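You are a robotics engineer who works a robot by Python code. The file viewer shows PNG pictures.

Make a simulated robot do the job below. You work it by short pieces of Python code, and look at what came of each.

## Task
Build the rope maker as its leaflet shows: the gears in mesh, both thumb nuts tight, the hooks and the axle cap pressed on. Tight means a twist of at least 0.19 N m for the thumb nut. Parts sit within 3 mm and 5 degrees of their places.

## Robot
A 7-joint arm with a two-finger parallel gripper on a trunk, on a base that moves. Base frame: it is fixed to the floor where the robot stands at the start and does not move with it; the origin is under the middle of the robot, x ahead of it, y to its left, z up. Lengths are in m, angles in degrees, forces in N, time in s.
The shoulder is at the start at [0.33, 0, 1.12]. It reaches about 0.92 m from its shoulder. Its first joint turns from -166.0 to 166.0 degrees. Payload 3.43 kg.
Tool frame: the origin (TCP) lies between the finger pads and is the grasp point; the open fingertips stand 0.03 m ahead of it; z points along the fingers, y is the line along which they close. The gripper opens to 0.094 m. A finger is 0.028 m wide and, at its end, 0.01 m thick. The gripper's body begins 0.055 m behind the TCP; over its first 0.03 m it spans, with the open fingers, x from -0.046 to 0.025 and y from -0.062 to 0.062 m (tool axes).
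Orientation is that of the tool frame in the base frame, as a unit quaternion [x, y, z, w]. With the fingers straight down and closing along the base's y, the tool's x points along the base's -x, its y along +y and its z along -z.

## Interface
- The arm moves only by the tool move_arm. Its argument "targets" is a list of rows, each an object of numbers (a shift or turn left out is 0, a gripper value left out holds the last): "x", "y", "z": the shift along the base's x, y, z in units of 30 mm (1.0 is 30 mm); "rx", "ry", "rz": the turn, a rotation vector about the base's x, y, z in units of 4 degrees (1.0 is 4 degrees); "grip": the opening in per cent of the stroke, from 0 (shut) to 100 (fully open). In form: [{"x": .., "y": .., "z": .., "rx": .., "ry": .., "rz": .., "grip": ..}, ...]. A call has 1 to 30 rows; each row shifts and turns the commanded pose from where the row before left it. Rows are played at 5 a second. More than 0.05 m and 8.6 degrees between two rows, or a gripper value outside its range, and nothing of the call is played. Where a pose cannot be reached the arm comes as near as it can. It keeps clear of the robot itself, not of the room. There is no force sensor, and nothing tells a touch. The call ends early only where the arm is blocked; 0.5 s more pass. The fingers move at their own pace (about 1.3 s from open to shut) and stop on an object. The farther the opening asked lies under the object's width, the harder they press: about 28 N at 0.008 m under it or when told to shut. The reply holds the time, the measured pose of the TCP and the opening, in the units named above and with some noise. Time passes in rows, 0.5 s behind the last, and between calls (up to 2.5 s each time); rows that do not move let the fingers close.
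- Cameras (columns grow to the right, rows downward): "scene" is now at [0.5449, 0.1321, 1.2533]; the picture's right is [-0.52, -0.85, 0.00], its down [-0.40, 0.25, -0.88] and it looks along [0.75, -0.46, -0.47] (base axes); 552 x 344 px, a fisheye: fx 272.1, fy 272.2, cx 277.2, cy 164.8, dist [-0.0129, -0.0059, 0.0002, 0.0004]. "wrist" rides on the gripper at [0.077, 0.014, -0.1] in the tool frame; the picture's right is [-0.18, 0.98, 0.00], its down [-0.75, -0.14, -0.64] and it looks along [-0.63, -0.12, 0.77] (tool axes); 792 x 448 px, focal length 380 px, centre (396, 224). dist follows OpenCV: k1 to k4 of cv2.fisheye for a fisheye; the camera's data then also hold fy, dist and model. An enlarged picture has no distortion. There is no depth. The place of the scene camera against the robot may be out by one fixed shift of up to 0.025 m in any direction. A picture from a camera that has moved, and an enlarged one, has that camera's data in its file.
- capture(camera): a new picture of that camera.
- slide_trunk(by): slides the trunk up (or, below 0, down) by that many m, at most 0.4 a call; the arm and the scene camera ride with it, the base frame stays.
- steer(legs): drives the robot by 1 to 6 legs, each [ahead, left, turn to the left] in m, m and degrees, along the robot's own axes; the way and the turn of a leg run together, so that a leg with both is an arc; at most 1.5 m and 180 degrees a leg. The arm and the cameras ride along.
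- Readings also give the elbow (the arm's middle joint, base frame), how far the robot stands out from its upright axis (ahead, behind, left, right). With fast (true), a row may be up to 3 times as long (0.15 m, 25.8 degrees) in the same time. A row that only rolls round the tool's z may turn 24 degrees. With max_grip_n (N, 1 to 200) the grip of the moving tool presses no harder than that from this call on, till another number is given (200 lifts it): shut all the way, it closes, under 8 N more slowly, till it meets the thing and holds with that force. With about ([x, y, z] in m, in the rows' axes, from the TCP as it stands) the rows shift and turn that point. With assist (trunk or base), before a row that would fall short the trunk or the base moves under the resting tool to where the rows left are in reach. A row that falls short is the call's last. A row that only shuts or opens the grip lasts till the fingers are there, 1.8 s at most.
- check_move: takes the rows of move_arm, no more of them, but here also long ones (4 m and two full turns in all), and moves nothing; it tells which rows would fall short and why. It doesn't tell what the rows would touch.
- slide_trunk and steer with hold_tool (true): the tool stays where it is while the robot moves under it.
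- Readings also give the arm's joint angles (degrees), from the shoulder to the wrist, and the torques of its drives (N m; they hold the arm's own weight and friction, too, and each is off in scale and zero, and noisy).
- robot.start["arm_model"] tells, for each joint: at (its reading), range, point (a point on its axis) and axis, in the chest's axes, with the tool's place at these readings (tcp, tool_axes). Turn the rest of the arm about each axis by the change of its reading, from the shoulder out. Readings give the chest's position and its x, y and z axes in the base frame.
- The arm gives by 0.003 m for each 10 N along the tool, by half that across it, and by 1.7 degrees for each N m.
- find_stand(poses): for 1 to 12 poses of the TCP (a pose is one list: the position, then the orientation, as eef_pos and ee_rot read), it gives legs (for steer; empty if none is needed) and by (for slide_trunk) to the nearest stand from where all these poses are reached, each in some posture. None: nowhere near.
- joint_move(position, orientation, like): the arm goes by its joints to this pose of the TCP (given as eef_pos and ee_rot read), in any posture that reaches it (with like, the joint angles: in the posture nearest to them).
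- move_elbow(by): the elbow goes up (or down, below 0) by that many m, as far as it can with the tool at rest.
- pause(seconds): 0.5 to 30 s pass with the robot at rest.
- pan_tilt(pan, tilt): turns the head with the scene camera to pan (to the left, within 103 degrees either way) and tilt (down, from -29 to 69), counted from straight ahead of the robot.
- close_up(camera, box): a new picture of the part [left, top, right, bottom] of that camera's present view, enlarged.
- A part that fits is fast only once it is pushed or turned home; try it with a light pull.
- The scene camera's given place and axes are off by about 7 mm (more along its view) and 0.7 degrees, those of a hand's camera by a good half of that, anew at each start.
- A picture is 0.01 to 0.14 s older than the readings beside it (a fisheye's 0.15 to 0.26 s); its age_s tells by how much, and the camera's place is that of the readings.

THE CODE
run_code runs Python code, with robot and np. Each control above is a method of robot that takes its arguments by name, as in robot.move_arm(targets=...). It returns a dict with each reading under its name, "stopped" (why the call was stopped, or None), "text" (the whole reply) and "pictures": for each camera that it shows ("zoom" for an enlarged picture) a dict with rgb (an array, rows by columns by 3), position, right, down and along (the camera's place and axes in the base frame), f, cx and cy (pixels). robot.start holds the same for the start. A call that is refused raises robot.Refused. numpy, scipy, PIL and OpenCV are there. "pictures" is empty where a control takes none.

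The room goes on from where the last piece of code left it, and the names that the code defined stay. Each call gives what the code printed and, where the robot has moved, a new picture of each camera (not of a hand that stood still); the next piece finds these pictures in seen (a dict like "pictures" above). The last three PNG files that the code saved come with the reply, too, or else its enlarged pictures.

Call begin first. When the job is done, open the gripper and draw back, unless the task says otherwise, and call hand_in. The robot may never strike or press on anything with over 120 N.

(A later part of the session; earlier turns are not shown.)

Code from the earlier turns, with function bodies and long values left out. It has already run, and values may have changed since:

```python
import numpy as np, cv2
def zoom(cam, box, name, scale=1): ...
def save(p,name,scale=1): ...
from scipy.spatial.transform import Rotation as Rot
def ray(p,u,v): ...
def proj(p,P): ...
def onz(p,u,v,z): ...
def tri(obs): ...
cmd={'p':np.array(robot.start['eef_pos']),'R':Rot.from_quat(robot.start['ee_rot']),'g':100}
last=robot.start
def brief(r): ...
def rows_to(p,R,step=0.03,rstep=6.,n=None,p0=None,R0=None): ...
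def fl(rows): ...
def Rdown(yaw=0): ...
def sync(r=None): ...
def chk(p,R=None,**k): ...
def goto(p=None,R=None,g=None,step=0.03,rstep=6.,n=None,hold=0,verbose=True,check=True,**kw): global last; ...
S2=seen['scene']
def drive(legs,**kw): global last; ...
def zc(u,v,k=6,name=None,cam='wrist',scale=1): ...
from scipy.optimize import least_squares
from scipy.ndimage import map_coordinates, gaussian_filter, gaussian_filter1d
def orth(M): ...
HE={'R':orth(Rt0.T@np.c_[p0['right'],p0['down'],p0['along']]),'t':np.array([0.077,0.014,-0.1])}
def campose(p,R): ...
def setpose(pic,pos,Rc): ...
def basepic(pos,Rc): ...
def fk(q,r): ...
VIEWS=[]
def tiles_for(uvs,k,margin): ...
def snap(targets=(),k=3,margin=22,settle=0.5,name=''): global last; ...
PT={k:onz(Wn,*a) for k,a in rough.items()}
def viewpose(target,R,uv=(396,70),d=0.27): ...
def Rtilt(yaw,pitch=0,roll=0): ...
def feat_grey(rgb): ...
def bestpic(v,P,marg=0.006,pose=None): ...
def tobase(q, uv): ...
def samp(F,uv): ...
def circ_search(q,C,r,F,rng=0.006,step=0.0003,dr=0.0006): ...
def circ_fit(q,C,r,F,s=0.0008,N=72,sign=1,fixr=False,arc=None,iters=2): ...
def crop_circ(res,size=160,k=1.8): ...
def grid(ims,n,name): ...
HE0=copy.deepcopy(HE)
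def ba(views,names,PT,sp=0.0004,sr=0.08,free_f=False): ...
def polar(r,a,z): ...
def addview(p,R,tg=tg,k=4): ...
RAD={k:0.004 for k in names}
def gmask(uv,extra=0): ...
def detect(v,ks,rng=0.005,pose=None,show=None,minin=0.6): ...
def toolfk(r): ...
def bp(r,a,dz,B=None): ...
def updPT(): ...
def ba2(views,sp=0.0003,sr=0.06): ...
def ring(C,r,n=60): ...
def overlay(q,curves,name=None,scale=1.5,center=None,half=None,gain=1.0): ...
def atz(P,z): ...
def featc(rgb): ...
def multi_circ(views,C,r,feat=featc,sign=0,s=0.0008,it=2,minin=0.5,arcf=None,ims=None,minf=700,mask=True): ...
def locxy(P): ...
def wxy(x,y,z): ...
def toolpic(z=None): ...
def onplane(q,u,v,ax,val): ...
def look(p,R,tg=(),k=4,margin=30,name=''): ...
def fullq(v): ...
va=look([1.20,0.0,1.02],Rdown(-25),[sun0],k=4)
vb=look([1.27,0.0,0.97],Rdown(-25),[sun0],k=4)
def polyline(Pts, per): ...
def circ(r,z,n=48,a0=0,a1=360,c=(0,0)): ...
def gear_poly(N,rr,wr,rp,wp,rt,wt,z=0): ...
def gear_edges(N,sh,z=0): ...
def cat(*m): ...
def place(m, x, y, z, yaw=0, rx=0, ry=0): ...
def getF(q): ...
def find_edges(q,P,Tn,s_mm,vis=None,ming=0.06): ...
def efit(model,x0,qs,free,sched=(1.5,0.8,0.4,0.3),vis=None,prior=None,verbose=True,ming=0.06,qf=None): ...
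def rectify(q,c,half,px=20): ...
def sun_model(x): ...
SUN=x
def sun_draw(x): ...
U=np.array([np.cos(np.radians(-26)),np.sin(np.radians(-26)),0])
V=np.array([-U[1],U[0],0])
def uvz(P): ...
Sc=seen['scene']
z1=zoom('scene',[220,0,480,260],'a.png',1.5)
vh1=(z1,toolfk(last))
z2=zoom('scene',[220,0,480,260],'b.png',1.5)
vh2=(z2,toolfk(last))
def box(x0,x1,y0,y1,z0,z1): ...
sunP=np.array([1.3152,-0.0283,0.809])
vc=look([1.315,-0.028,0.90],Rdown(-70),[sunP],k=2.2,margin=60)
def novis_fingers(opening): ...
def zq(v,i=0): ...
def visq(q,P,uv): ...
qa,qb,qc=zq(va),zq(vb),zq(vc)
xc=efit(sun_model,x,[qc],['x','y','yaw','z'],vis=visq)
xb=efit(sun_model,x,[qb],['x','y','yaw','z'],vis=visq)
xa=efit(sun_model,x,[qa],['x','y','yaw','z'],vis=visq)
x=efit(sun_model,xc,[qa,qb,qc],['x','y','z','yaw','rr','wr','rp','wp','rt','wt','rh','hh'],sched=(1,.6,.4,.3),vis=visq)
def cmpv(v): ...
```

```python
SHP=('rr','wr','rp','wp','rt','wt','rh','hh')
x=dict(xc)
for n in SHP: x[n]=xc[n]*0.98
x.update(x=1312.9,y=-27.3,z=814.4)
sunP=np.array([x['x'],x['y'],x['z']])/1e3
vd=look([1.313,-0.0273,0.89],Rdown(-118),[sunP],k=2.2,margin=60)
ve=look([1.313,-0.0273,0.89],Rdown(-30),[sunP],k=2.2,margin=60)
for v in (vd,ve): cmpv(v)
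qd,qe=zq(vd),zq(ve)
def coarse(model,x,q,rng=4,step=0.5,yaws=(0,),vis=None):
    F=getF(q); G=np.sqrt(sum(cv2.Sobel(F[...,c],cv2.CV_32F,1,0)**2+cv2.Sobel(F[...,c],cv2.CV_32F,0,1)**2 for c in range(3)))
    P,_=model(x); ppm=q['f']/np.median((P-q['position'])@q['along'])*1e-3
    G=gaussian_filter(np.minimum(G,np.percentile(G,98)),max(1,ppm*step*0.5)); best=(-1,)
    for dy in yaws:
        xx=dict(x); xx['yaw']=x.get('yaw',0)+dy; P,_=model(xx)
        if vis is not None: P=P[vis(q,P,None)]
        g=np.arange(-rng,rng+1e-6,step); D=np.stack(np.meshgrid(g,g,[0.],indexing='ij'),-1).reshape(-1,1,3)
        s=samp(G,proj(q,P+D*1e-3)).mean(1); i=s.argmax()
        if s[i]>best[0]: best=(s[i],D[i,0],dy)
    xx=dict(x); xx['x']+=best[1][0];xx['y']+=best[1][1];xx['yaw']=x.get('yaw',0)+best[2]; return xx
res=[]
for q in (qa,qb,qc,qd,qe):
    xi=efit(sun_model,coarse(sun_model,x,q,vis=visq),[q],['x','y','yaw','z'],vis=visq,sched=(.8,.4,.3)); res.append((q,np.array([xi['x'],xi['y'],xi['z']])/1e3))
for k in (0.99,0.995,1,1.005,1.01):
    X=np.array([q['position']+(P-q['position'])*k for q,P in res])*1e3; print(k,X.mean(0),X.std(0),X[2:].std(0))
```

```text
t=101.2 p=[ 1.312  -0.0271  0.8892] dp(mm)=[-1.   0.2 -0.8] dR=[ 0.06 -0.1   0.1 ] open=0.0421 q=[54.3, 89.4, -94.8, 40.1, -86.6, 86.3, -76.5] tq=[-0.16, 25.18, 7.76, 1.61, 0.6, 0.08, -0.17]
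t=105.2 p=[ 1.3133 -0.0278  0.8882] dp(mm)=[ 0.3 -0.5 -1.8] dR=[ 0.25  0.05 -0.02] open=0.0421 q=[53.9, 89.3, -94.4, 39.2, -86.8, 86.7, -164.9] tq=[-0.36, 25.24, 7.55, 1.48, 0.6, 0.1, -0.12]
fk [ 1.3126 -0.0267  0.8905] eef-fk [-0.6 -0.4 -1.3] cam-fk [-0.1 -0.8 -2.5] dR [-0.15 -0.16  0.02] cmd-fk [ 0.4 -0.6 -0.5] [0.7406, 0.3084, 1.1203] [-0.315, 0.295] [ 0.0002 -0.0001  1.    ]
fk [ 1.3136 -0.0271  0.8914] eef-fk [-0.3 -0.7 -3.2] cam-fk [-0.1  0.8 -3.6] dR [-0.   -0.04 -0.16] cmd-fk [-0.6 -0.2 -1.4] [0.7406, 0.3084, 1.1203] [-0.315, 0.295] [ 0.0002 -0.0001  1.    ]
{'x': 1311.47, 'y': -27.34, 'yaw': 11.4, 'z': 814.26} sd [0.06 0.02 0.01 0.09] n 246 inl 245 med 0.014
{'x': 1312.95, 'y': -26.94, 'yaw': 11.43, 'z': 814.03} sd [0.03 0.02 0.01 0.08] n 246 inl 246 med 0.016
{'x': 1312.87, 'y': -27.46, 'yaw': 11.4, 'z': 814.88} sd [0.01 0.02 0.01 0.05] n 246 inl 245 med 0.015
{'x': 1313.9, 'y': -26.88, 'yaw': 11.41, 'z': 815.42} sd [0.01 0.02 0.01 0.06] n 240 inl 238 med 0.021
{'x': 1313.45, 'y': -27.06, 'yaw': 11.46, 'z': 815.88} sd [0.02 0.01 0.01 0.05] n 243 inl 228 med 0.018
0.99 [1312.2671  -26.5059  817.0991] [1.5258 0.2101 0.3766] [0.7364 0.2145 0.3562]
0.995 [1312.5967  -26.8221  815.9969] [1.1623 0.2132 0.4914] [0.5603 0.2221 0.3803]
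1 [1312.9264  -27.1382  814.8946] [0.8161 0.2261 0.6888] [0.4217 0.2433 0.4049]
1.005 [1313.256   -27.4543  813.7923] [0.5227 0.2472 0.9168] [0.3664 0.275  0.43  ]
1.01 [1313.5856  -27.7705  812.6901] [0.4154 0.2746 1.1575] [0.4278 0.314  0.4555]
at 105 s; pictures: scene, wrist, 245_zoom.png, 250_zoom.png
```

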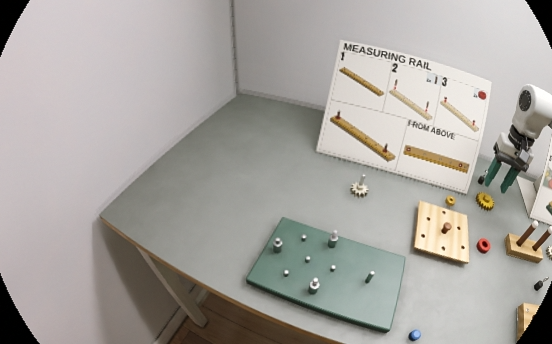

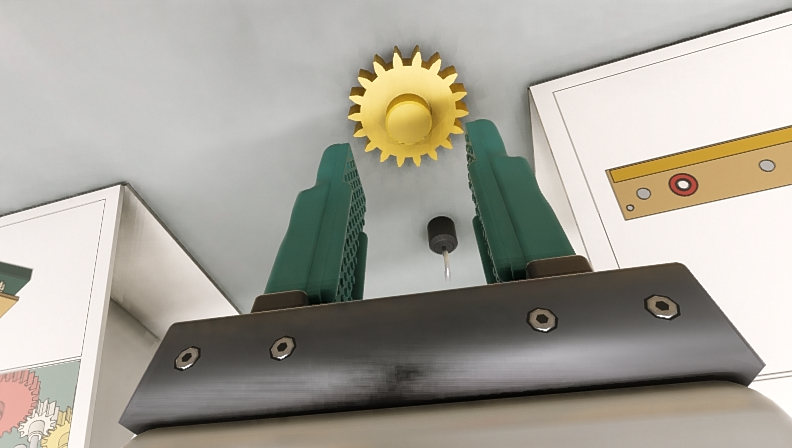

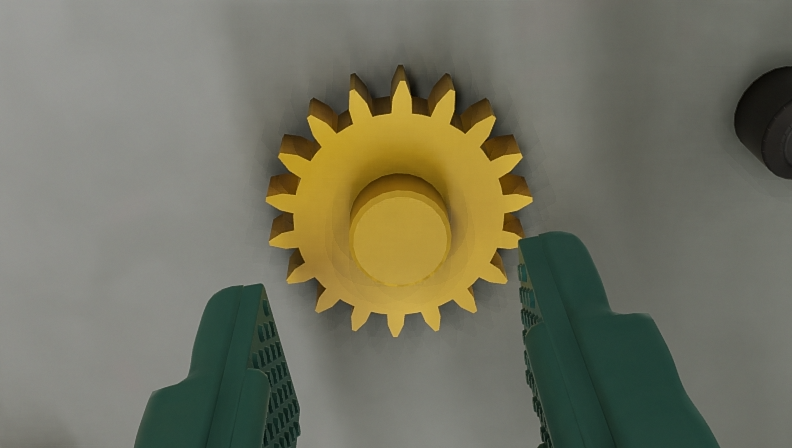

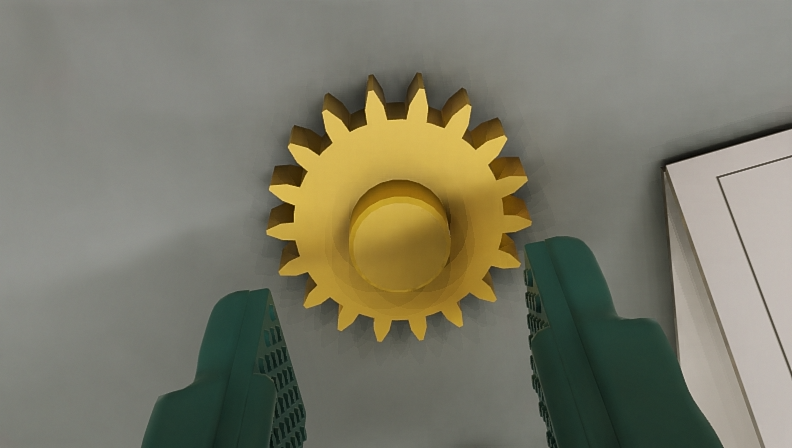

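```python
for n in SHP: x[n]*=1.007
SUN=x; print({n:round(x[n],2) for n in SHP})
def xyz(x): return np.array([x['x'],x['y'],x['z']])/1e3
def setxyz(x,P): x=dict(x); x['x'],x['y'],x['z']=[float(a)*1e3 for a in P]; return x
def see(P,k=2.2,settle=0.5,name=None):
    v=snap((),settle=settle); v['pos'],v['Rc']=campose(*toolfk(v['r']))
    uv=proj(basepic(v['pos'],v['Rc']),P); v['z'].append(zc(uv[0],uv[1],k,name)); return v
def intool(q,P): p,R=q['tool']; return R.inv().apply(np.array(P)-p)*1e3
def measure(model,x,k=2.2,free=('x','y','z','yaw'),rng=3,yaws=(0,),draw=None,name='a.png',sched=(.8,.4,.3),**kw):
    v=see(xyz(x),k); q=zq(v)
    if rng: x=coarse(model,x,q,rng=rng,yaws=yaws,vis=visq)
    x=efit(model,x,[q],list(free),vis=visq,sched=sched,**kw)
    print('in tool',np.round(intool(q,xyz(x)),2),'open',v['r']['opening'])
    if name: overlay(q,draw(x) if draw else [model(x)[0]],name,scale=1.5)
    return x,q
def nudge(d,R=None,**k): return goto(cmd['p']+np.array(d)*1e-3,R,**k)
x=setxyz(x,[1.3136,-0.0275,0.8145])
goto([1.3136,-0.0275,0.862],Rdown(-40),step=0.01)
x,q=measure(sun_model,x,draw=sun_draw)
e=(xyz(x)+[0,0,0.031]-q['tool'][0])*1e3; print(e)
nudge(e*[1,1,0]+[0,0,e[2]+3],step=0.005)
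x,q=measure(sun_model,x,draw=sun_draw)
e=(xyz(x)+[0,0,0.031]-q['tool'][0])*1e3; print(e)
```

```text
{'rr': 23.47, 'wr': 2.15, 'rp': 26.25, 'wp': 1.97, 'rt': 29.61, 'wt': 0.55, 'rh': 9.94, 'hh': 10.41}
t=106.1 p=[ 1.3138 -0.0266  0.8628] dp(mm)=[0.2 0.9 0.8] dR=[0.29 0.14 0.48] open=0.0421 q=[53.5, 87.1, -95.2, 38.2, -87.5, 84.7, -155.9] tq=[0.04, 24.98, 7.29, 1.82, 0.53, 0.04, -0.13]
{'x': 1304.21, 'y': -24.64, 'z': 831.03, 'yaw': 9.89} sd [0.13 0.24 0.57 0.13] n 7 inl 4 med 0.007
in tool [ 8.6  -3.47 32.73] open 0.0421
[-8.9165  2.9513 -1.7005]
t=107.6 p=[ 1.3074 -0.024   0.8629] dp(mm)=[ 2.7  0.5 -0.4] dR=[ 0.22 -0.08  0.01] open=0.0421 q=[55.6, 87.4, -95.3, 42.5, -87.7, 84.6, -153.3] tq=[0.13, 24.91, 7.73, 1.79, 0.5, 0.04, -0.14]
{'x': 1301.68, 'y': -27.79, 'z': 829.88, 'yaw': 10.67} sd [0.07 0.16 0.36 0.22] n 10 inl 5 med 0.207
in tool [ 0.54 -4.85 35.55] open 0.0421
[-3.5653 -3.2642 -4.5553]
at 108 s; pictures: scene, wrist, a.png
```

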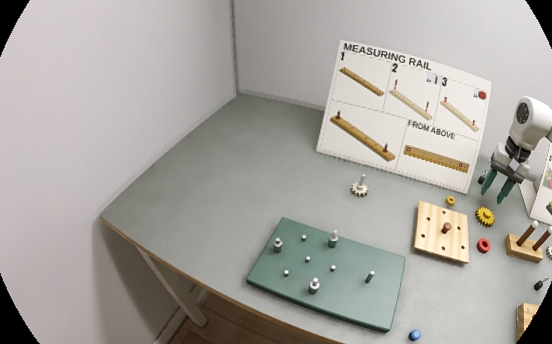

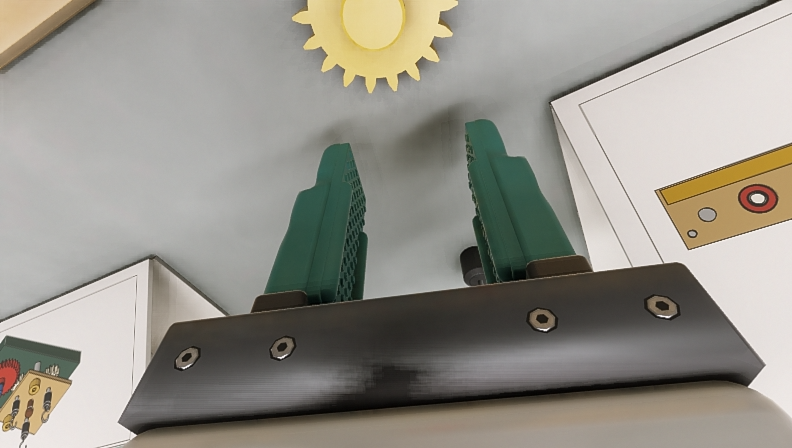

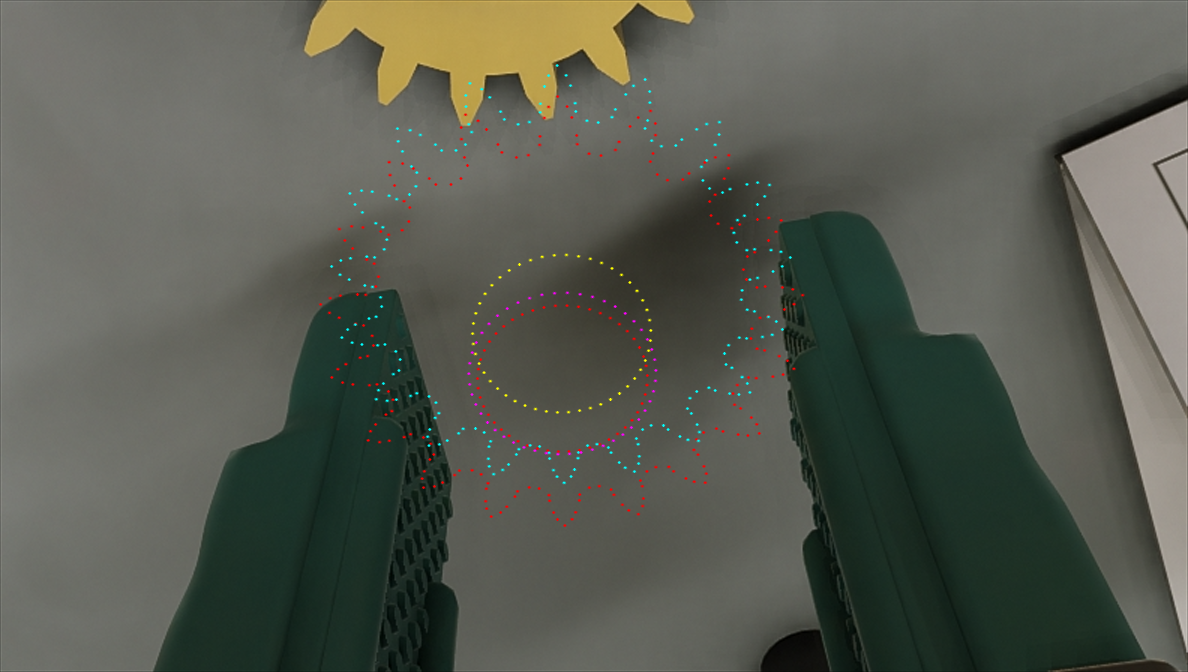

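```python
save(VIEWS[-2]['full'],'b.png')
def measure(model,x,k=2.2,free=('x','y','z','yaw'),rng=3,yaws=(0,),draw=None,name='a.png',sched=(.8,.4,.3),mininl=0.6,minn=20,**kw):
    v=see(xyz(x),k); q=zq(v); x0=x
    if rng: x=coarse(model,x,q,rng=rng,yaws=yaws,vis=visq)
    nvis=int(visq(q,model(x)[0],None).sum())
    try: x=efit(model,x,[q],list(free),vis=visq,sched=sched,**kw)
    except Exception as e:
        overlay(q,draw(x) if draw else [model(x)[0]],name or 'a.png',scale=1.5); raise
    print('in tool',np.round(intool(q,xyz(x)),2),'open',v['r']['opening'],'nvis',nvis)
    bad=x['_inl']<max(minn,mininl*nvis)
    if name or bad: overlay(q,draw(x) if draw else [model(x)[0]],name or 'a.png',scale=1.5)
    if bad: raise RuntimeError('bad fit')
    return x,q
goto([1.3047,-0.0245,0.91],step=0.01)
v=look([1.27,0.0,0.91],Rdown(-40))
print(v['r']['joint torques'])
```

```text
t=109.4 p=[ 1.3045 -0.0248  0.9093] dp(mm)=[-0.2 -0.3 -0.7] dR=[ 0.15  0.07 -0.13] open=0.0421 q=[56.0, 91.1, -94.0, 43.4, -86.1, 88.1, -152.9] tq=[-0.39, 24.62, 7.88, 1.53, 0.61, 0.1, -0.16]
t=110.7 p=[1.2717 0.0011 0.9106] dp(mm)=[1.7 1.1 0.6] dR=[0.15 0.07 0.01] open=0.0421 q=[63.2, 91.7, -94.0, 59.9, -86.3, 87.5, -143.6] tq=[-0.46, 22.4, 9.4, 1.24, 0.62, 0.12, -0.19]
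[-0.46, 22.4, 9.4, 1.24, 0.62, 0.12, -0.19]
at 111 s; pictures: scene, wrist, b.png
```

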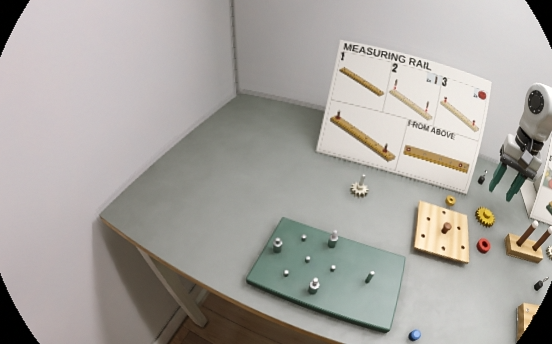

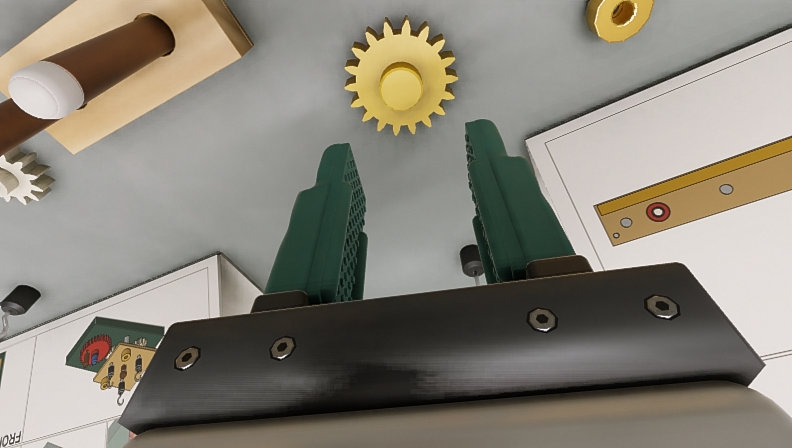

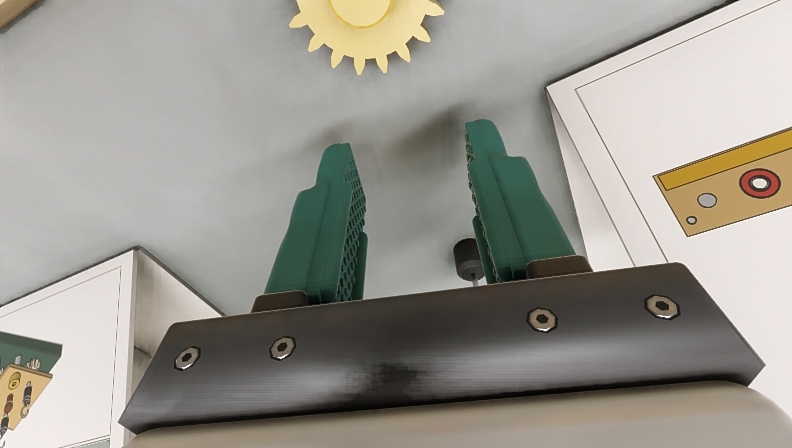

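```python
c=onz(fullq(v),401,77,0.813); print(c)
x=setxyz(SUN,c)
x,q=measure(sun_model,x,draw=sun_draw,yaws=np.arange(-10,10,2))
goto(xyz(x)+[0,0,0.05],step=0.01)
x,q=measure(sun_model,x,draw=sun_draw)
e=(xyz(x)+[0,0,0.031]-q['tool'][0])*1e3; print(e)
nudge(e+[0,0,3],step=0.005)
x,q=measure(sun_model,x,draw=sun_draw)
e=(xyz(x)+[0,0,0.031]-q['tool'][0])*1e3; print(e)
```

```text
[1.2606 0.0076 0.813 ]
{'x': 1262.6, 'y': 4.63, 'z': 813.93, 'yaw': 4.15} sd [0.01 0.02 0.05 0.01] n 246 inl 246 med 0.011
in tool [ 8.05 -2.2  97.76] open 0.0421 nvis 246
t=112.8 p=[1.2625 0.0042 0.8623] dp(mm)=[-0.1 -0.4 -1.6] dR=[0.15 0.07 0.01] open=0.0421 q=[64.3, 88.2, -96.1, 62.0, -88.6, 83.8, -142.4] tq=[-0.22, 22.27, 9.47, 1.98, 0.56, 0.06, -0.12]
{'x': 1263.04, 'y': 4.52, 'z': 814.33, 'yaw': 4.21} sd [0.02 0.02 0.05 0.02] n 214 inl 212 med 0.022
in tool [-0.26  0.69 50.97] open 0.0421 nvis 215
[  0.6122   0.4791 -19.9668]
t=114.4 p=[1.2638 0.0054 0.8441] dp(mm)=[ 0.6  0.3 -2.9] dR=[0.15 0.07 0.01] open=0.0421 q=[63.8, 86.8, -96.9, 61.2, -89.3, 82.5, -142.7] tq=[-0.46, 22.89, 9.42, 1.67, 0.54, 0.05, -0.14]
{'x': 1263.32, 'y': 5.34, 'z': 814.2, 'yaw': 4.2} sd [0.02 0.02 0.05 0.02] n 180 inl 175 med 0.023
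in tool [ 0.39 -0.92 33.96] open 0.0421 nvis 181
[-0.8858 -0.3107 -2.9609]
at 115 s; pictures: scene, wrist, a.png
```

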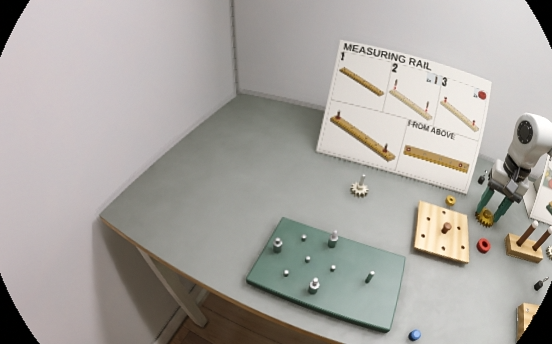

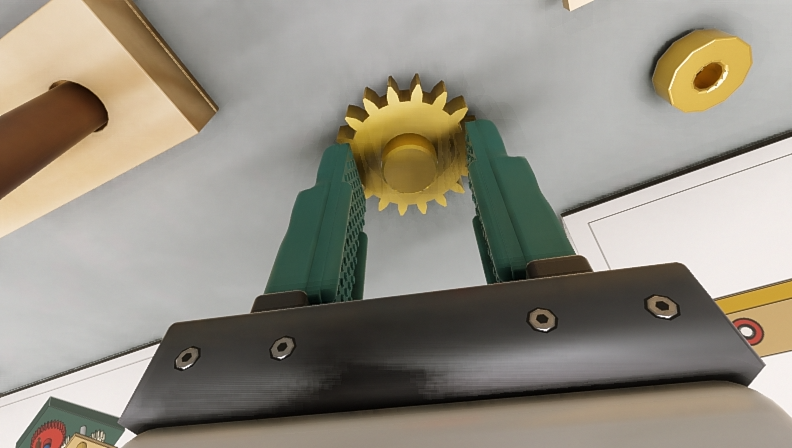

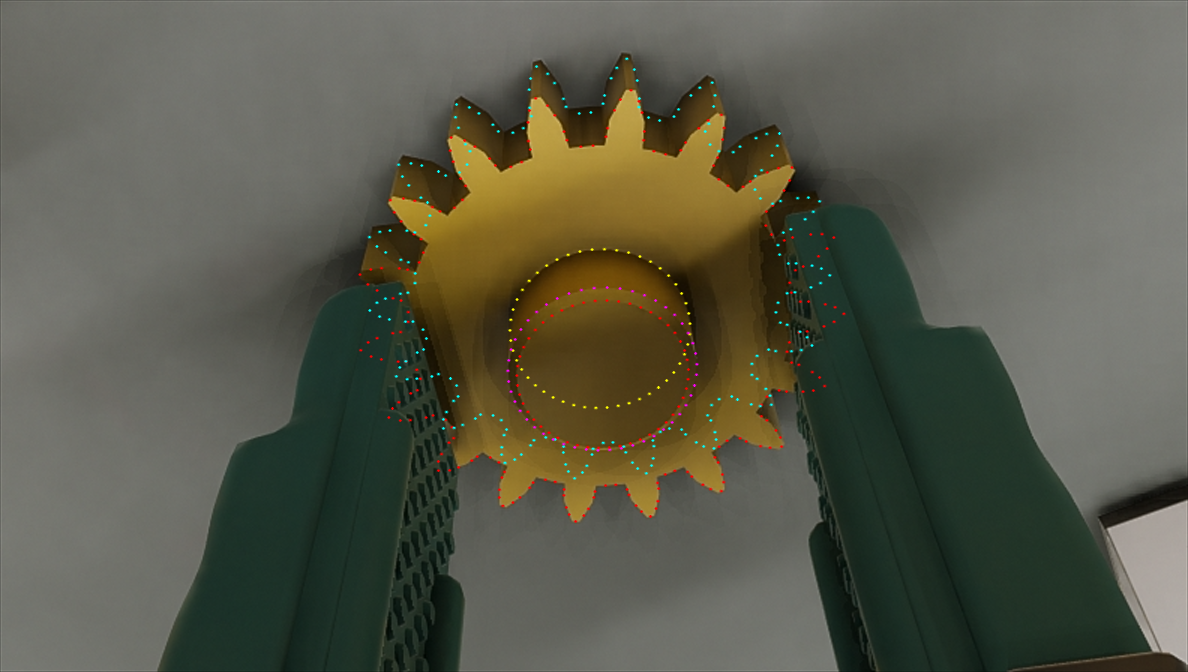

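```python
def grip(g,force=None,extra=2):
    global last
    kw={} if force is None else {'max_grip_n':float(force)}
    r=robot.move_arm(targets=[{'grip':float(g)}]+[{'x':0.}]*extra,**kw); last=r; cmd['g']=g; print(brief(r)); return r
nudge(e)
x,q=measure(sun_model,x,draw=sun_draw,rng=1.5)
grip(0)
x,q=measure(sun_model,x,draw=sun_draw,rng=1.5)
nudge([0,0,30],step=0.008)
x=setxyz(x,xyz(x)+[0,0,0.03])
x,q=measure(sun_model,x,draw=sun_draw,free=('x','y','z','yaw','rx','ry')) if x.update(rx=0,ry=0) is None else 0
```

```text
t=115.6 p=[1.2628 0.0044 0.8421] dp(mm)=[ 0.5 -0.4 -1.9] dR=[0.15 0.07 0.01] open=0.0421 q=[64.0, 85.1, -95.2, 61.2, -91.6, 83.2, -142.7] tq=[-0.29, 23.05, 9.48, 2.24, 0.68, 0.08, -0.11]
{'x': 1262.94, 'y': 5.22, 'z': 812.45, 'yaw': 4.3} sd [0.02 0.02 0.05 0.02] n 170 inl 168 med 0.021
in tool [-0.51 -0.12 31.03] open 0.0421 nvis 170
t=117.4 p=[1.2633 0.0043 0.8425] dp(mm)=[ 1.  -0.5 -1.5] dR=[0.15 0.07 0.01] open=0.0207 q=[63.9, 85.1, -95.2, 61.1, -91.6, 83.2, -142.8] tq=[-0.22, 23.02, 9.56, 2.18, 0.61, 0.09, -0.16]
{'x': 1263.52, 'y': 5.4, 'z': 813.83, 'yaw': 4.44} sd [0.02 0.02 0.06 0.02] n 142 inl 128 med 0.022
in tool [-0.13  0.04 30.5 ] open 0.0207 nvis 145
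t=119.2 p=[1.2643 0.0051 0.8739] dp(mm)=[ 2.   0.3 -0.1] dR=[0.15 0.07 0.01] open=0.0207 q=[64.1, 87.7, -93.9, 61.8, -90.0, 85.5, -142.5] tq=[0.3, 22.42, 9.45, 2.11, 0.61, 0.07, -0.09]
{'x': 1263.09, 'y': 4.02, 'z': 844.61, 'yaw': 4.22, 'rx': 0.17, 'ry': 0.03} sd [0.03 0.03 0.07 0.03 0.07 0.07] n 142 inl 131 med 0.022
in tool [-0.16  0.04 30.58] open 0.0207 nvis 146
at 120 s; pictures: scene, wrist, a.png
```

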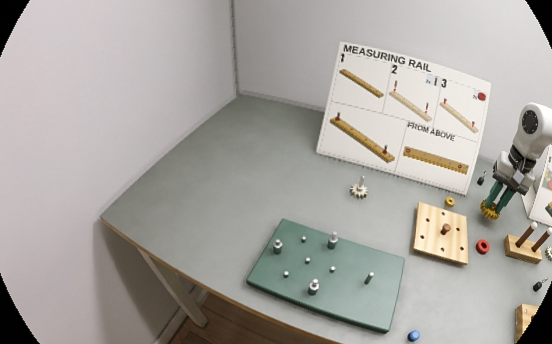

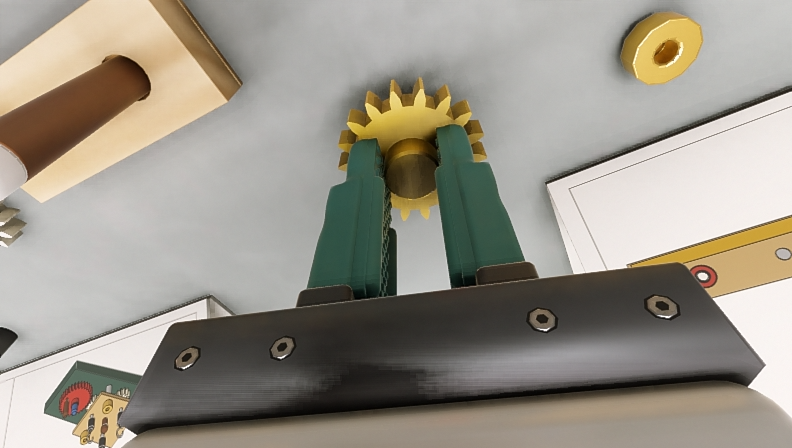

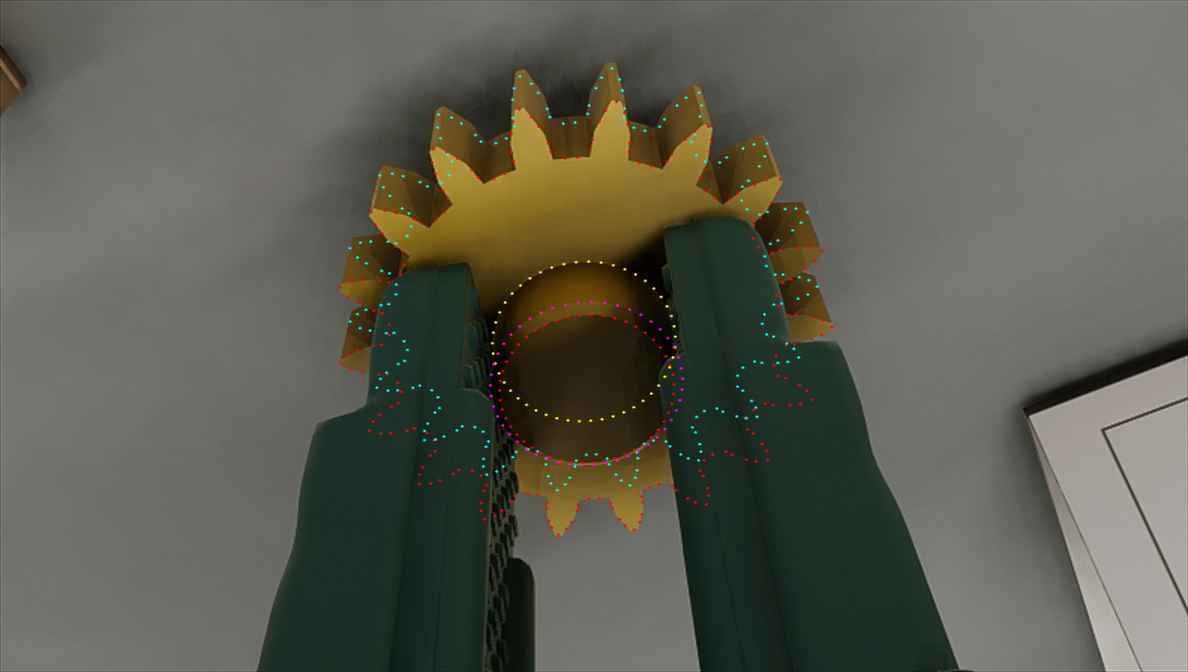

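```python
def hold(x,q):
    p,R=q['tool']; Ro=Rot.from_rotvec([x.get('rx',0),x.get('ry',0),0],degrees=True)*Rot.from_euler('z',x.get('yaw',0),degrees=True)
    return {'t':R.inv().apply(xyz(x)-p),'R':R.inv()*Ro,'x':dict(x)}
def held_x(H,p,R):
    x=setxyz(H['x'],p+R.apply(H['t'])); Ro=R*H['R']; zax=Ro.apply([0,0,1.]); ax=np.cross([0,0,1.],zax); s=np.linalg.norm(ax)
    rv=ax/max(s,1e-12)*np.degrees(np.arcsin(s)); x['rx'],x['ry']=float(rv[0]),float(rv[1])
    x['yaw']=float((Rot.from_rotvec(rv,degrees=True).inv()*Ro).as_rotvec(degrees=True)[2]); return x
H=hold(x,q)
def localize(v,ks,rng=0.003,occl=None,name='b.png',verbose=True,minin=0.55,minfeat=3):
    pos0,Rc0=campose(*toolfk(v['r'])); pose=(v['pos'],v['Rc']); vis=novis_fingers(v['r']['opening'])
    for it in range(2):
        obs={};ims=[]
        for k in ks:
            q=bestpic(v,PT[k],RAD[k]+0.001,pose)
            if q is None or q['f']<700: continue
            M=pose[1]@HE['R'].T; q['tool']=(pose[0]-M@HE['t'],Rot.from_matrix(M))
            if vis(q,ring(PT[k],RAD[k],16),None).mean()<0.7: continue
            if k.startswith('stud'):
                if it==0: continue
                res=circ_fit(q,PT[k],RAD[k],featc(q['rgb']),s=0.0005,sign=0)
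            else:
                F=feat_grey(q['rgb']); C,s=circ_search(q,PT[k],RAD[k],F,rng=rng if it==0 else 0.0006,step=0.0003)
                res=circ_fit(q,C,RAD[k],F,s=0.0006)
            if res is None or res['inl']<minin or abs(res['r']-RAD[k])>0.00025: continue
            obs[k]=res; ims.append(crop_circ(res,120))
        if len(obs)<(minfeat if it else 2): 
            save(v['full'],'b.png'); raise RuntimeError('too few features '+str(list(obs)))
        def ps(d): return pos0+d[:3]*1e-3,Rot.from_rotvec(d[3:]*1e-3).as_matrix()@Rc0
        def rs(d,det=False):
            b=basepic(*ps(d)); e=np.array([proj(b,PT[k])-o['uv'] for k,o in obs.items()])
            return e if det else np.r_[e.ravel()/0.06,d[:3]/20,d[3:5]/1.5,d[5]/30]
        o=least_squares(rs,np.zeros(6),loss='soft_l1',f_scale=2); pose=ps(o.x)
    v['pos'],v['Rc']=pose; v['obs']=obs
    M=pose[1]@HE['R'].T; p=pose[0]-M@HE['t']
    if verbose: print('loc',list(obs),'maxpx',np.round(np.abs(rs(o.x,True)).max(),2),'tool-fk',np.round((p-toolfk(v['r'])[0])*1e3,2),'rot(deg)',np.round(o.x[3:]*0.0573,2))
    if name: grid(ims,len(ims),name)
    return p,Rot.from_matrix(M)
def seebase(ks,k=3,extra=(),margin=30,settle=0.5):
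    v=snap((),settle=settle); v['pos'],v['Rc']=campose(*toolfk(v['r'])); q=zq(v,None)
    P=np.array([PT[a] for a in ks]); P=P[visq(q,P,None)]
    for c in tiles_for(proj(q,P),k,margin): v['z'].append(zc(c[0],c[1],k))
    return v
ALL=['sun','pF','pN','pR','axle','postL','postN','postF','studN','studF']
goto([1.262,0.005,0.97])
goto([1.21,0.25,0.97],Rdown(-50))
goto([PT['sun'][0],PT['sun'][1],0.93],Rdown(-55))
goto([PT['sun'][0],PT['sun'][1],0.885],step=0.01)
ks=[a for a in ALL if a!='sun']
v=seebase(ks); p,R=localize(v,ks); print(p,(R*Rdown(-55).inv()).as_rotvec(degrees=True),len(v['z']))
xh=held_x(H,p,R); print((xyz(xh)-PT['sun'])*1e3,xh['rx'],xh['ry'],xh['yaw'])
```

```text
t=121.5 p=[1.262  0.0069 0.9686] dp(mm)=[ 0.   1.9 -1.4] dR=[0.15 0.07 0.01] open=0.0207 q=[64.5, 95.3, -90.0, 62.3, -85.1, 92.5, -142.3] tq=[-0.54, 22.06, 9.51, 1.05, 0.55, 0.03, -0.17]
t=123.8 p=[1.2095 0.2495 0.9678] dp(mm)=[-0.5 -0.5 -2.2] dR=[ 0.1  -0.05  0.31] open=0.0207 q=[57.1, 97.0, -89.4, 96.5, -83.0, 89.6, -91.0] tq=[0.02, 17.41, 10.87, 0.78, 0.7, 0.09, -0.17]
t=125.9 p=[1.1844 0.4587 0.9284] dp(mm)=[ 0.  -0.2 -1.6] dR=[-0.1   0.05  0.38] open=0.0207 q=[31.2, 95.3, -93.7, 97.8, -85.2, 85.8, -59.4] tq=[-0.29, 17.46, 10.98, 1.56, 0.59, 0.0, -0.17]
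t=127.2 p=[1.1859 0.4595 0.8842] dp(mm)=[ 1.5  0.6 -0.8] dR=[-0.05  0.15  0.49] open=0.0207 q=[30.9, 91.9, -96.5, 97.4, -88.9, 83.5, -59.3] tq=[-0.56, 17.7, 10.79, 1.64, 0.63, 0.09, -0.16]
loc ['pN', 'axle', 'postL', 'postN', 'postF', 'studN'] maxpx 0.05 tool-fk [0.14 0.01 0.37] rot(deg) [ 0.12  0.12 -0.02]
[1.1849 0.4593 0.8846] [0.0524 0.2    0.5276] 4
[ 0.531   0.3349 22.9933] 0.044767953251698106 0.11905576622424362 -10.14053276262748
at 128 s; pictures: scene, wrist, b.png
```

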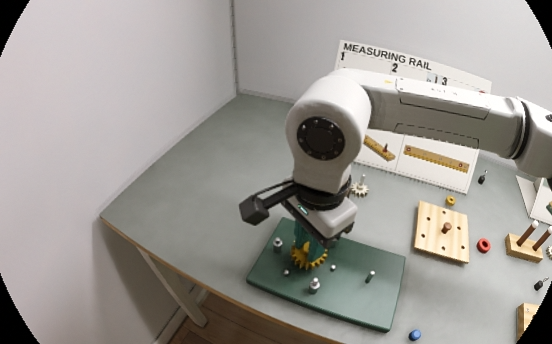

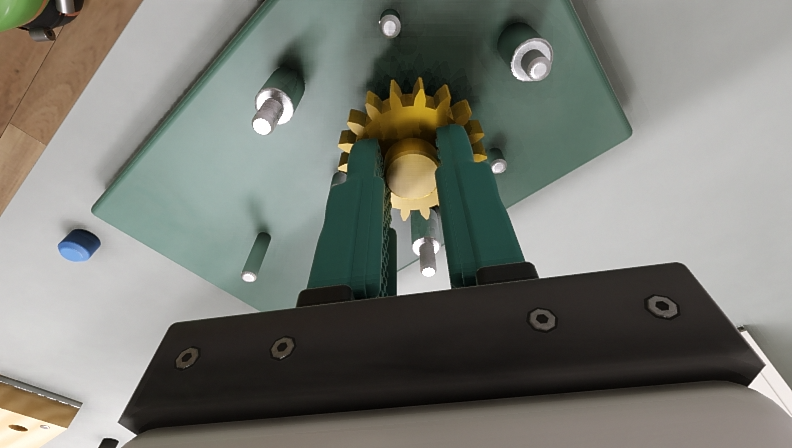

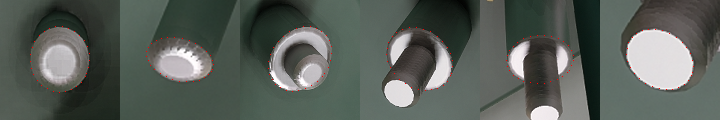

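```python
def align(H,target,ks,tol=0.2,maxit=6,yaw=None,ztol=0.6,gain=1.0,level=True,**kw):
    for i in range(maxit):
        v=seebase(ks); p,R=localize(v,ks,verbose=False,**kw); xh=held_x(H,p,R)
        e=(np.array(target)-xyz(xh))*1e3; dy=0 if yaw is None else yaw-xh['yaw']
        print('err',np.round(e,2),'tilt',round(xh['rx'],2),round(xh['ry'],2),'yaw',round(xh['yaw'],2),'cmd-act',np.round((cmd['p']-p)*1e3,2),len(v['obs']))
        tilt=np.hypot(xh['rx'],xh['ry']) if level else 0
        if np.hypot(*e[:2])<tol and abs(e[2])<ztol and abs(dy)<0.3 and tilt<0.5: break
        if i==maxit-1: break
        dR=Rot.from_rotvec([-xh['rx'],-xh['ry'],0] if tilt>=0.35 else [0,0,0],degrees=True)*Rot.from_euler('z',dy if abs(dy)>0.15 else 0,degrees=True)
        off=R.apply(H['t']); e=e-(dR.apply(off)-off)*1e3
        nudge(e*gain,dR*cmd['R'],step=0.005,rstep=3,verbose=False)
    return v,p,R,xh
v,p,R,xh=align(H,atz(PT['sun'],0.8468),ks)
```

```text
err [-0.53 -0.33 -7.28] tilt 0.04 0.11 yaw -10.13 cmd-act [-0.51 -0.41  0.34] 6
err [ 0.07 -0.27  0.08] tilt 0.04 0.2 yaw -10.17 cmd-act [-0.49 -0.68  0.42] 6
err [0.1  0.88 0.08] tilt 0.04 0.13 yaw -10.63 cmd-act [-0.35  0.2   0.5 ] 7
err [ 0.9  -0.12  0.63] tilt 0.05 0.14 yaw -10.63 cmd-act [0.55 0.09 1.12] 7
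err [-0.3  -0.14  0.13] tilt 0.06 0.14 yaw -10.62 cmd-act [ 0.26 -0.04  1.26] 6
err [ 0.48 -0.1  -0.38] tilt 0.05 0.11 yaw -10.62 cmd-act [ 0.75 -0.15  0.88] 5
at 134 s; pictures: scene, wrist, b.png
```

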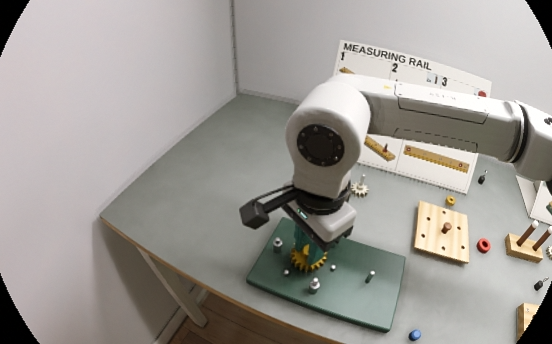

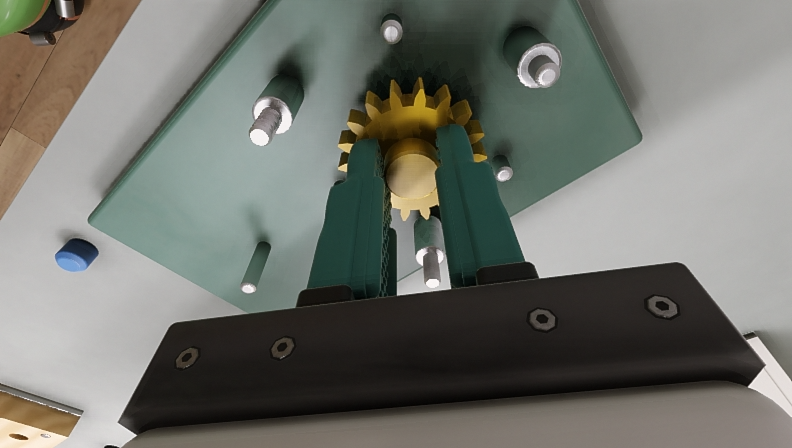

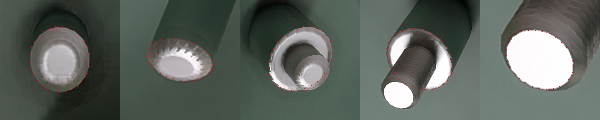

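```python
def descend(H,target,ks,zs,lag=1.5,gain=0.5,model=None,**kw):
    v=seebase(ks); p,R=localize(v,ks,verbose=False,**kw); xh=held_x(H,p,R)
    for zt in zs:
        e=(atz(target,zt)-xyz(xh))*1e3; want=e[2]
        nudge(e*[gain,gain,1],step=0.002,verbose=False); z0=xh['z']
        v=seebase(ks); p,R=localize(v,ks,verbose=False,**kw); xh=held_x(H,p,R)
        s=''
        if model is not None:
            uv=proj(zq(v,None),xyz(xh)); v['z'].append(zc(uv[0],uv[1],2.2)); q=zq(v,-1)
            xm=efit(model,xh,[q],['x','y','z','yaw','rx','ry'],vis=visq,sched=(1.2,.6,.3),verbose=False)
            s=' slip %s dyaw %.2f tilt %.2f %.2f inl %d'%(np.round(R.inv().apply(xyz(xm)-xyz(xh))*1e3,2),xm['yaw']-xh['yaw'],xm['rx'],xm['ry'],xm['_inl'])
        print('z %.2f (aim %.1f) xy err %s yaw %.2f cmd-act %s tq %s'%(xh['z'],zt*1e3,np.round((np.array(target)-xyz(xh))[:2]*1e3,2),xh['yaw'],np.round((cmd['p']-p)*1e3,2),last['joint torques'])+s)
        if xh['z']-zt*1e3>lag: print('LAGS'); break
    return v,p,R,xh
v,p,R,xh=descend(H,PT['sun'],ks,[0.844,0.841,0.837,0.8335],model=sun_model)
```

```text
z 843.77 (aim 844.0) xy err [0.96 0.68] yaw -10.61 cmd-act [1.47 0.54 1.16] tq [-0.37, 18.07, 10.67, 1.86, 0.62, 0.09, -0.14] slip [-0.03  0.01 -0.05] dyaw 0.01 tilt -0.18 0.01 inl 130
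z 841.06 (aim 841.0) xy err [ 0.42 -0.36] yaw -10.62 cmd-act [ 1.41 -0.14  1.1 ] tq [-0.42, 18.07, 10.66, 2.07, 0.72, 0.08, -0.14] slip [-0.02  0.01 -0.07] dyaw 0.00 tilt -0.15 0.02 inl 128
z 836.84 (aim 837.0) xy err [-0.08  0.02] yaw -10.60 cmd-act [1.14 0.05 1.26] tq [-0.3, 18.01, 10.7, 1.96, 0.59, 0.1, -0.15] slip [-0.    0.01 -0.08] dyaw 0.00 tilt -0.16 0.01 inl 127
z 833.58 (aim 833.5) xy err [-0.35  0.06] yaw -10.61 cmd-act [0.8  0.1  1.19] tq [-0.18, 17.96, 10.68, 1.89, 0.58, 0.07, -0.13] slip [ 0.01  0.01 -0.11] dyaw 0.00 tilt -0.15 0.07 inl 128
at 139 s; pictures: scene, wrist, b.png
```

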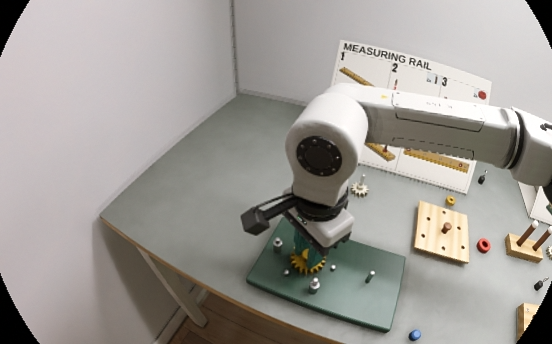

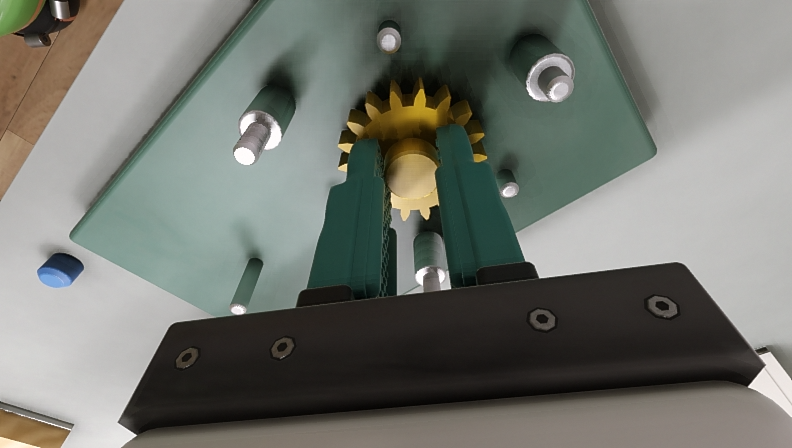

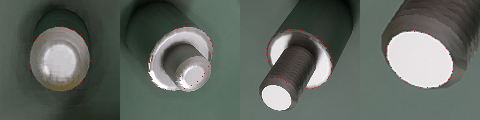

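```python
v,p,R,xh=descend(H,PT['sun'],ks,[0.8322,0.831],model=sun_model,lag=0.7)
```

```text
z 832.70 (aim 832.2) xy err [-0.41 -0.04] yaw -10.62 cmd-act [0.54 0.   0.66] tq [-0.24, 18.04, 10.62, 1.7, 0.44, 0.06, -0.15] slip [ 0.01  0.01 -0.1 ] dyaw 0.00 tilt -0.19 0.11 inl 128
z 832.38 (aim 831.0) xy err [-0.07  0.  ] yaw -10.67 cmd-act [ 0.75  0.11 -0.73] tq [-0.48, 16.91, 9.45, 2.32, 0.57, 0.14, -0.16] slip [ 0.01  0.01 -0.11] dyaw -0.01 tilt 0.04 0.02 inl 126
LAGS
at 142 s; pictures: scene, wrist, b.png
```

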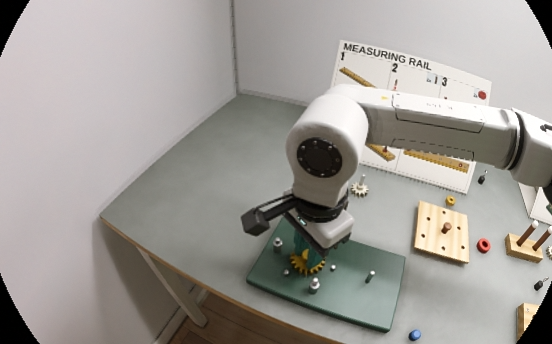

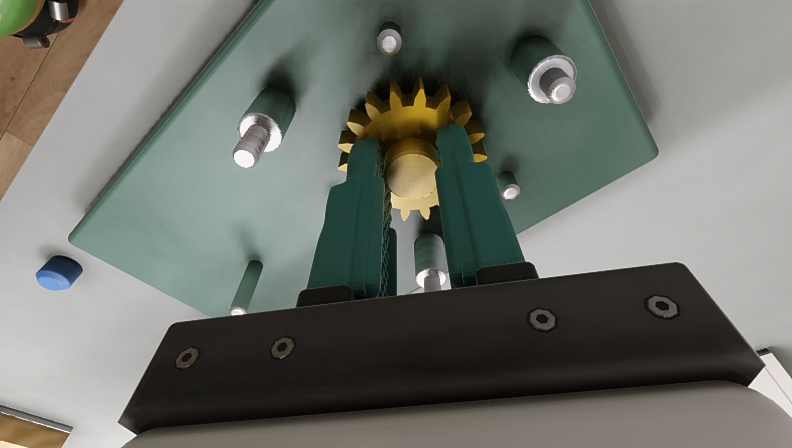

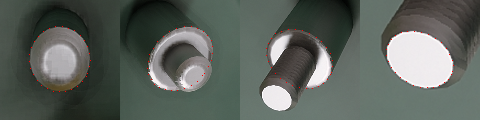

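```python
nudge([0,0,0.8],verbose=False); grip(38)
nudge([0,0,25],step=0.008,verbose=False)
goto([PT['sun'][0],PT['sun'][1],0.92],step=0.015)
def onbase(model,x,ks,k=2.5,v=None,free=('x','y','z','yaw'),rng=1,yaws=(0,),draw=None,name='a.png',vis=None,**kw):
    if v is None: v=seebase(ks); localize(v,ks)
    uv=proj(zq(v,None),xyz(x)); v['z'].append(zc(uv[0],uv[1],k)); q=zq(v,-1); vis=vis or visq
    if rng: x=coarse(model,x,q,rng=rng,step=0.33,yaws=yaws,vis=vis)
    x=efit(model,x,[q],list(free),vis=vis,sched=(.8,.4,.3),**kw)
    if name: overlay(q,draw(x) if draw else [model(x)[0]],name,scale=1.5)
    return x,v
xs=dict(xh); xs.update(rx=0,ry=0)
SUNX,v=onbase(sun_model,xs,ks,draw=sun_draw); print((xyz(SUNX)-PT['sun'])*1e3)
pA=np.array([1.3614,0.3271,0.812])
goto([1.25,0.40,0.95],Rdown(-40))
va=look([1.33,0.34,0.93],Rdown(-25),[pA+[0,0,0.015]],k=3,margin=50); save(va['z'][0],'c.png',1.5)
```

```text
t=143.3 p=[1.1856 0.4576 0.8609] dp(mm)=[ 0.5 -1.4 -2.1] dR=[ 0.15  0.05 -0.03] open=0.0359 q=[31.0, 90.2, -98.2, 97.3, -90.8, 81.8, -58.9] tq=[-0.47, 17.35, 9.63, 2.16, 0.55, 0.06, -0.14]
t=145.5 p=[1.1846 0.4595 0.9192] dp(mm)=[ 0.2  0.6 -0.8] dR=[0.21 0.15 0.08] open=0.0359 q=[31.4, 94.7, -93.9, 98.1, -85.8, 85.4, -58.9] tq=[-0.1, 17.99, 10.61, 1.12, 0.65, 0.14, -0.18]
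loc ['pN', 'axle', 'postL', 'postN', 'postF', 'studN', 'studF'] maxpx 0.12 tool-fk [-0.06 -0.1   0.82] rot(deg) [ 0.12  0.09 -0.04]
{'x': 1184.43, 'y': 458.74, 'z': 832.62, 'yaw': -10.63} sd [0.01 0.02 0.06 0.01] n 242 inl 234 med 0.017
[ 0.0491 -0.1089  1.562 ]
t=147.3 p=[1.2472 0.4002 0.9488] dp(mm)=[-2.8  0.2 -1.2] dR=[ 0.28 -0.23  0.12] open=0.0359 q=[35.4, 96.2, -91.7, 87.1, -83.8, 88.3, -88.7] tq=[-0.67, 19.5, 10.53, 1.38, 0.55, 0.09, -0.12]
t=149.1 p=[1.3325 0.3386 0.9282] dp(mm)=[ 2.5 -1.4 -1.8] dR=[0.   0.   0.18] open=0.0359 q=[33.2, 93.6, -93.4, 66.9, -85.4, 88.3, -121.8] tq=[-0.26, 22.3, 9.97, 1.62, 0.58, 0.08, -0.11]
at 149 s; pictures: scene, wrist, b.png, a.png, c.png
```

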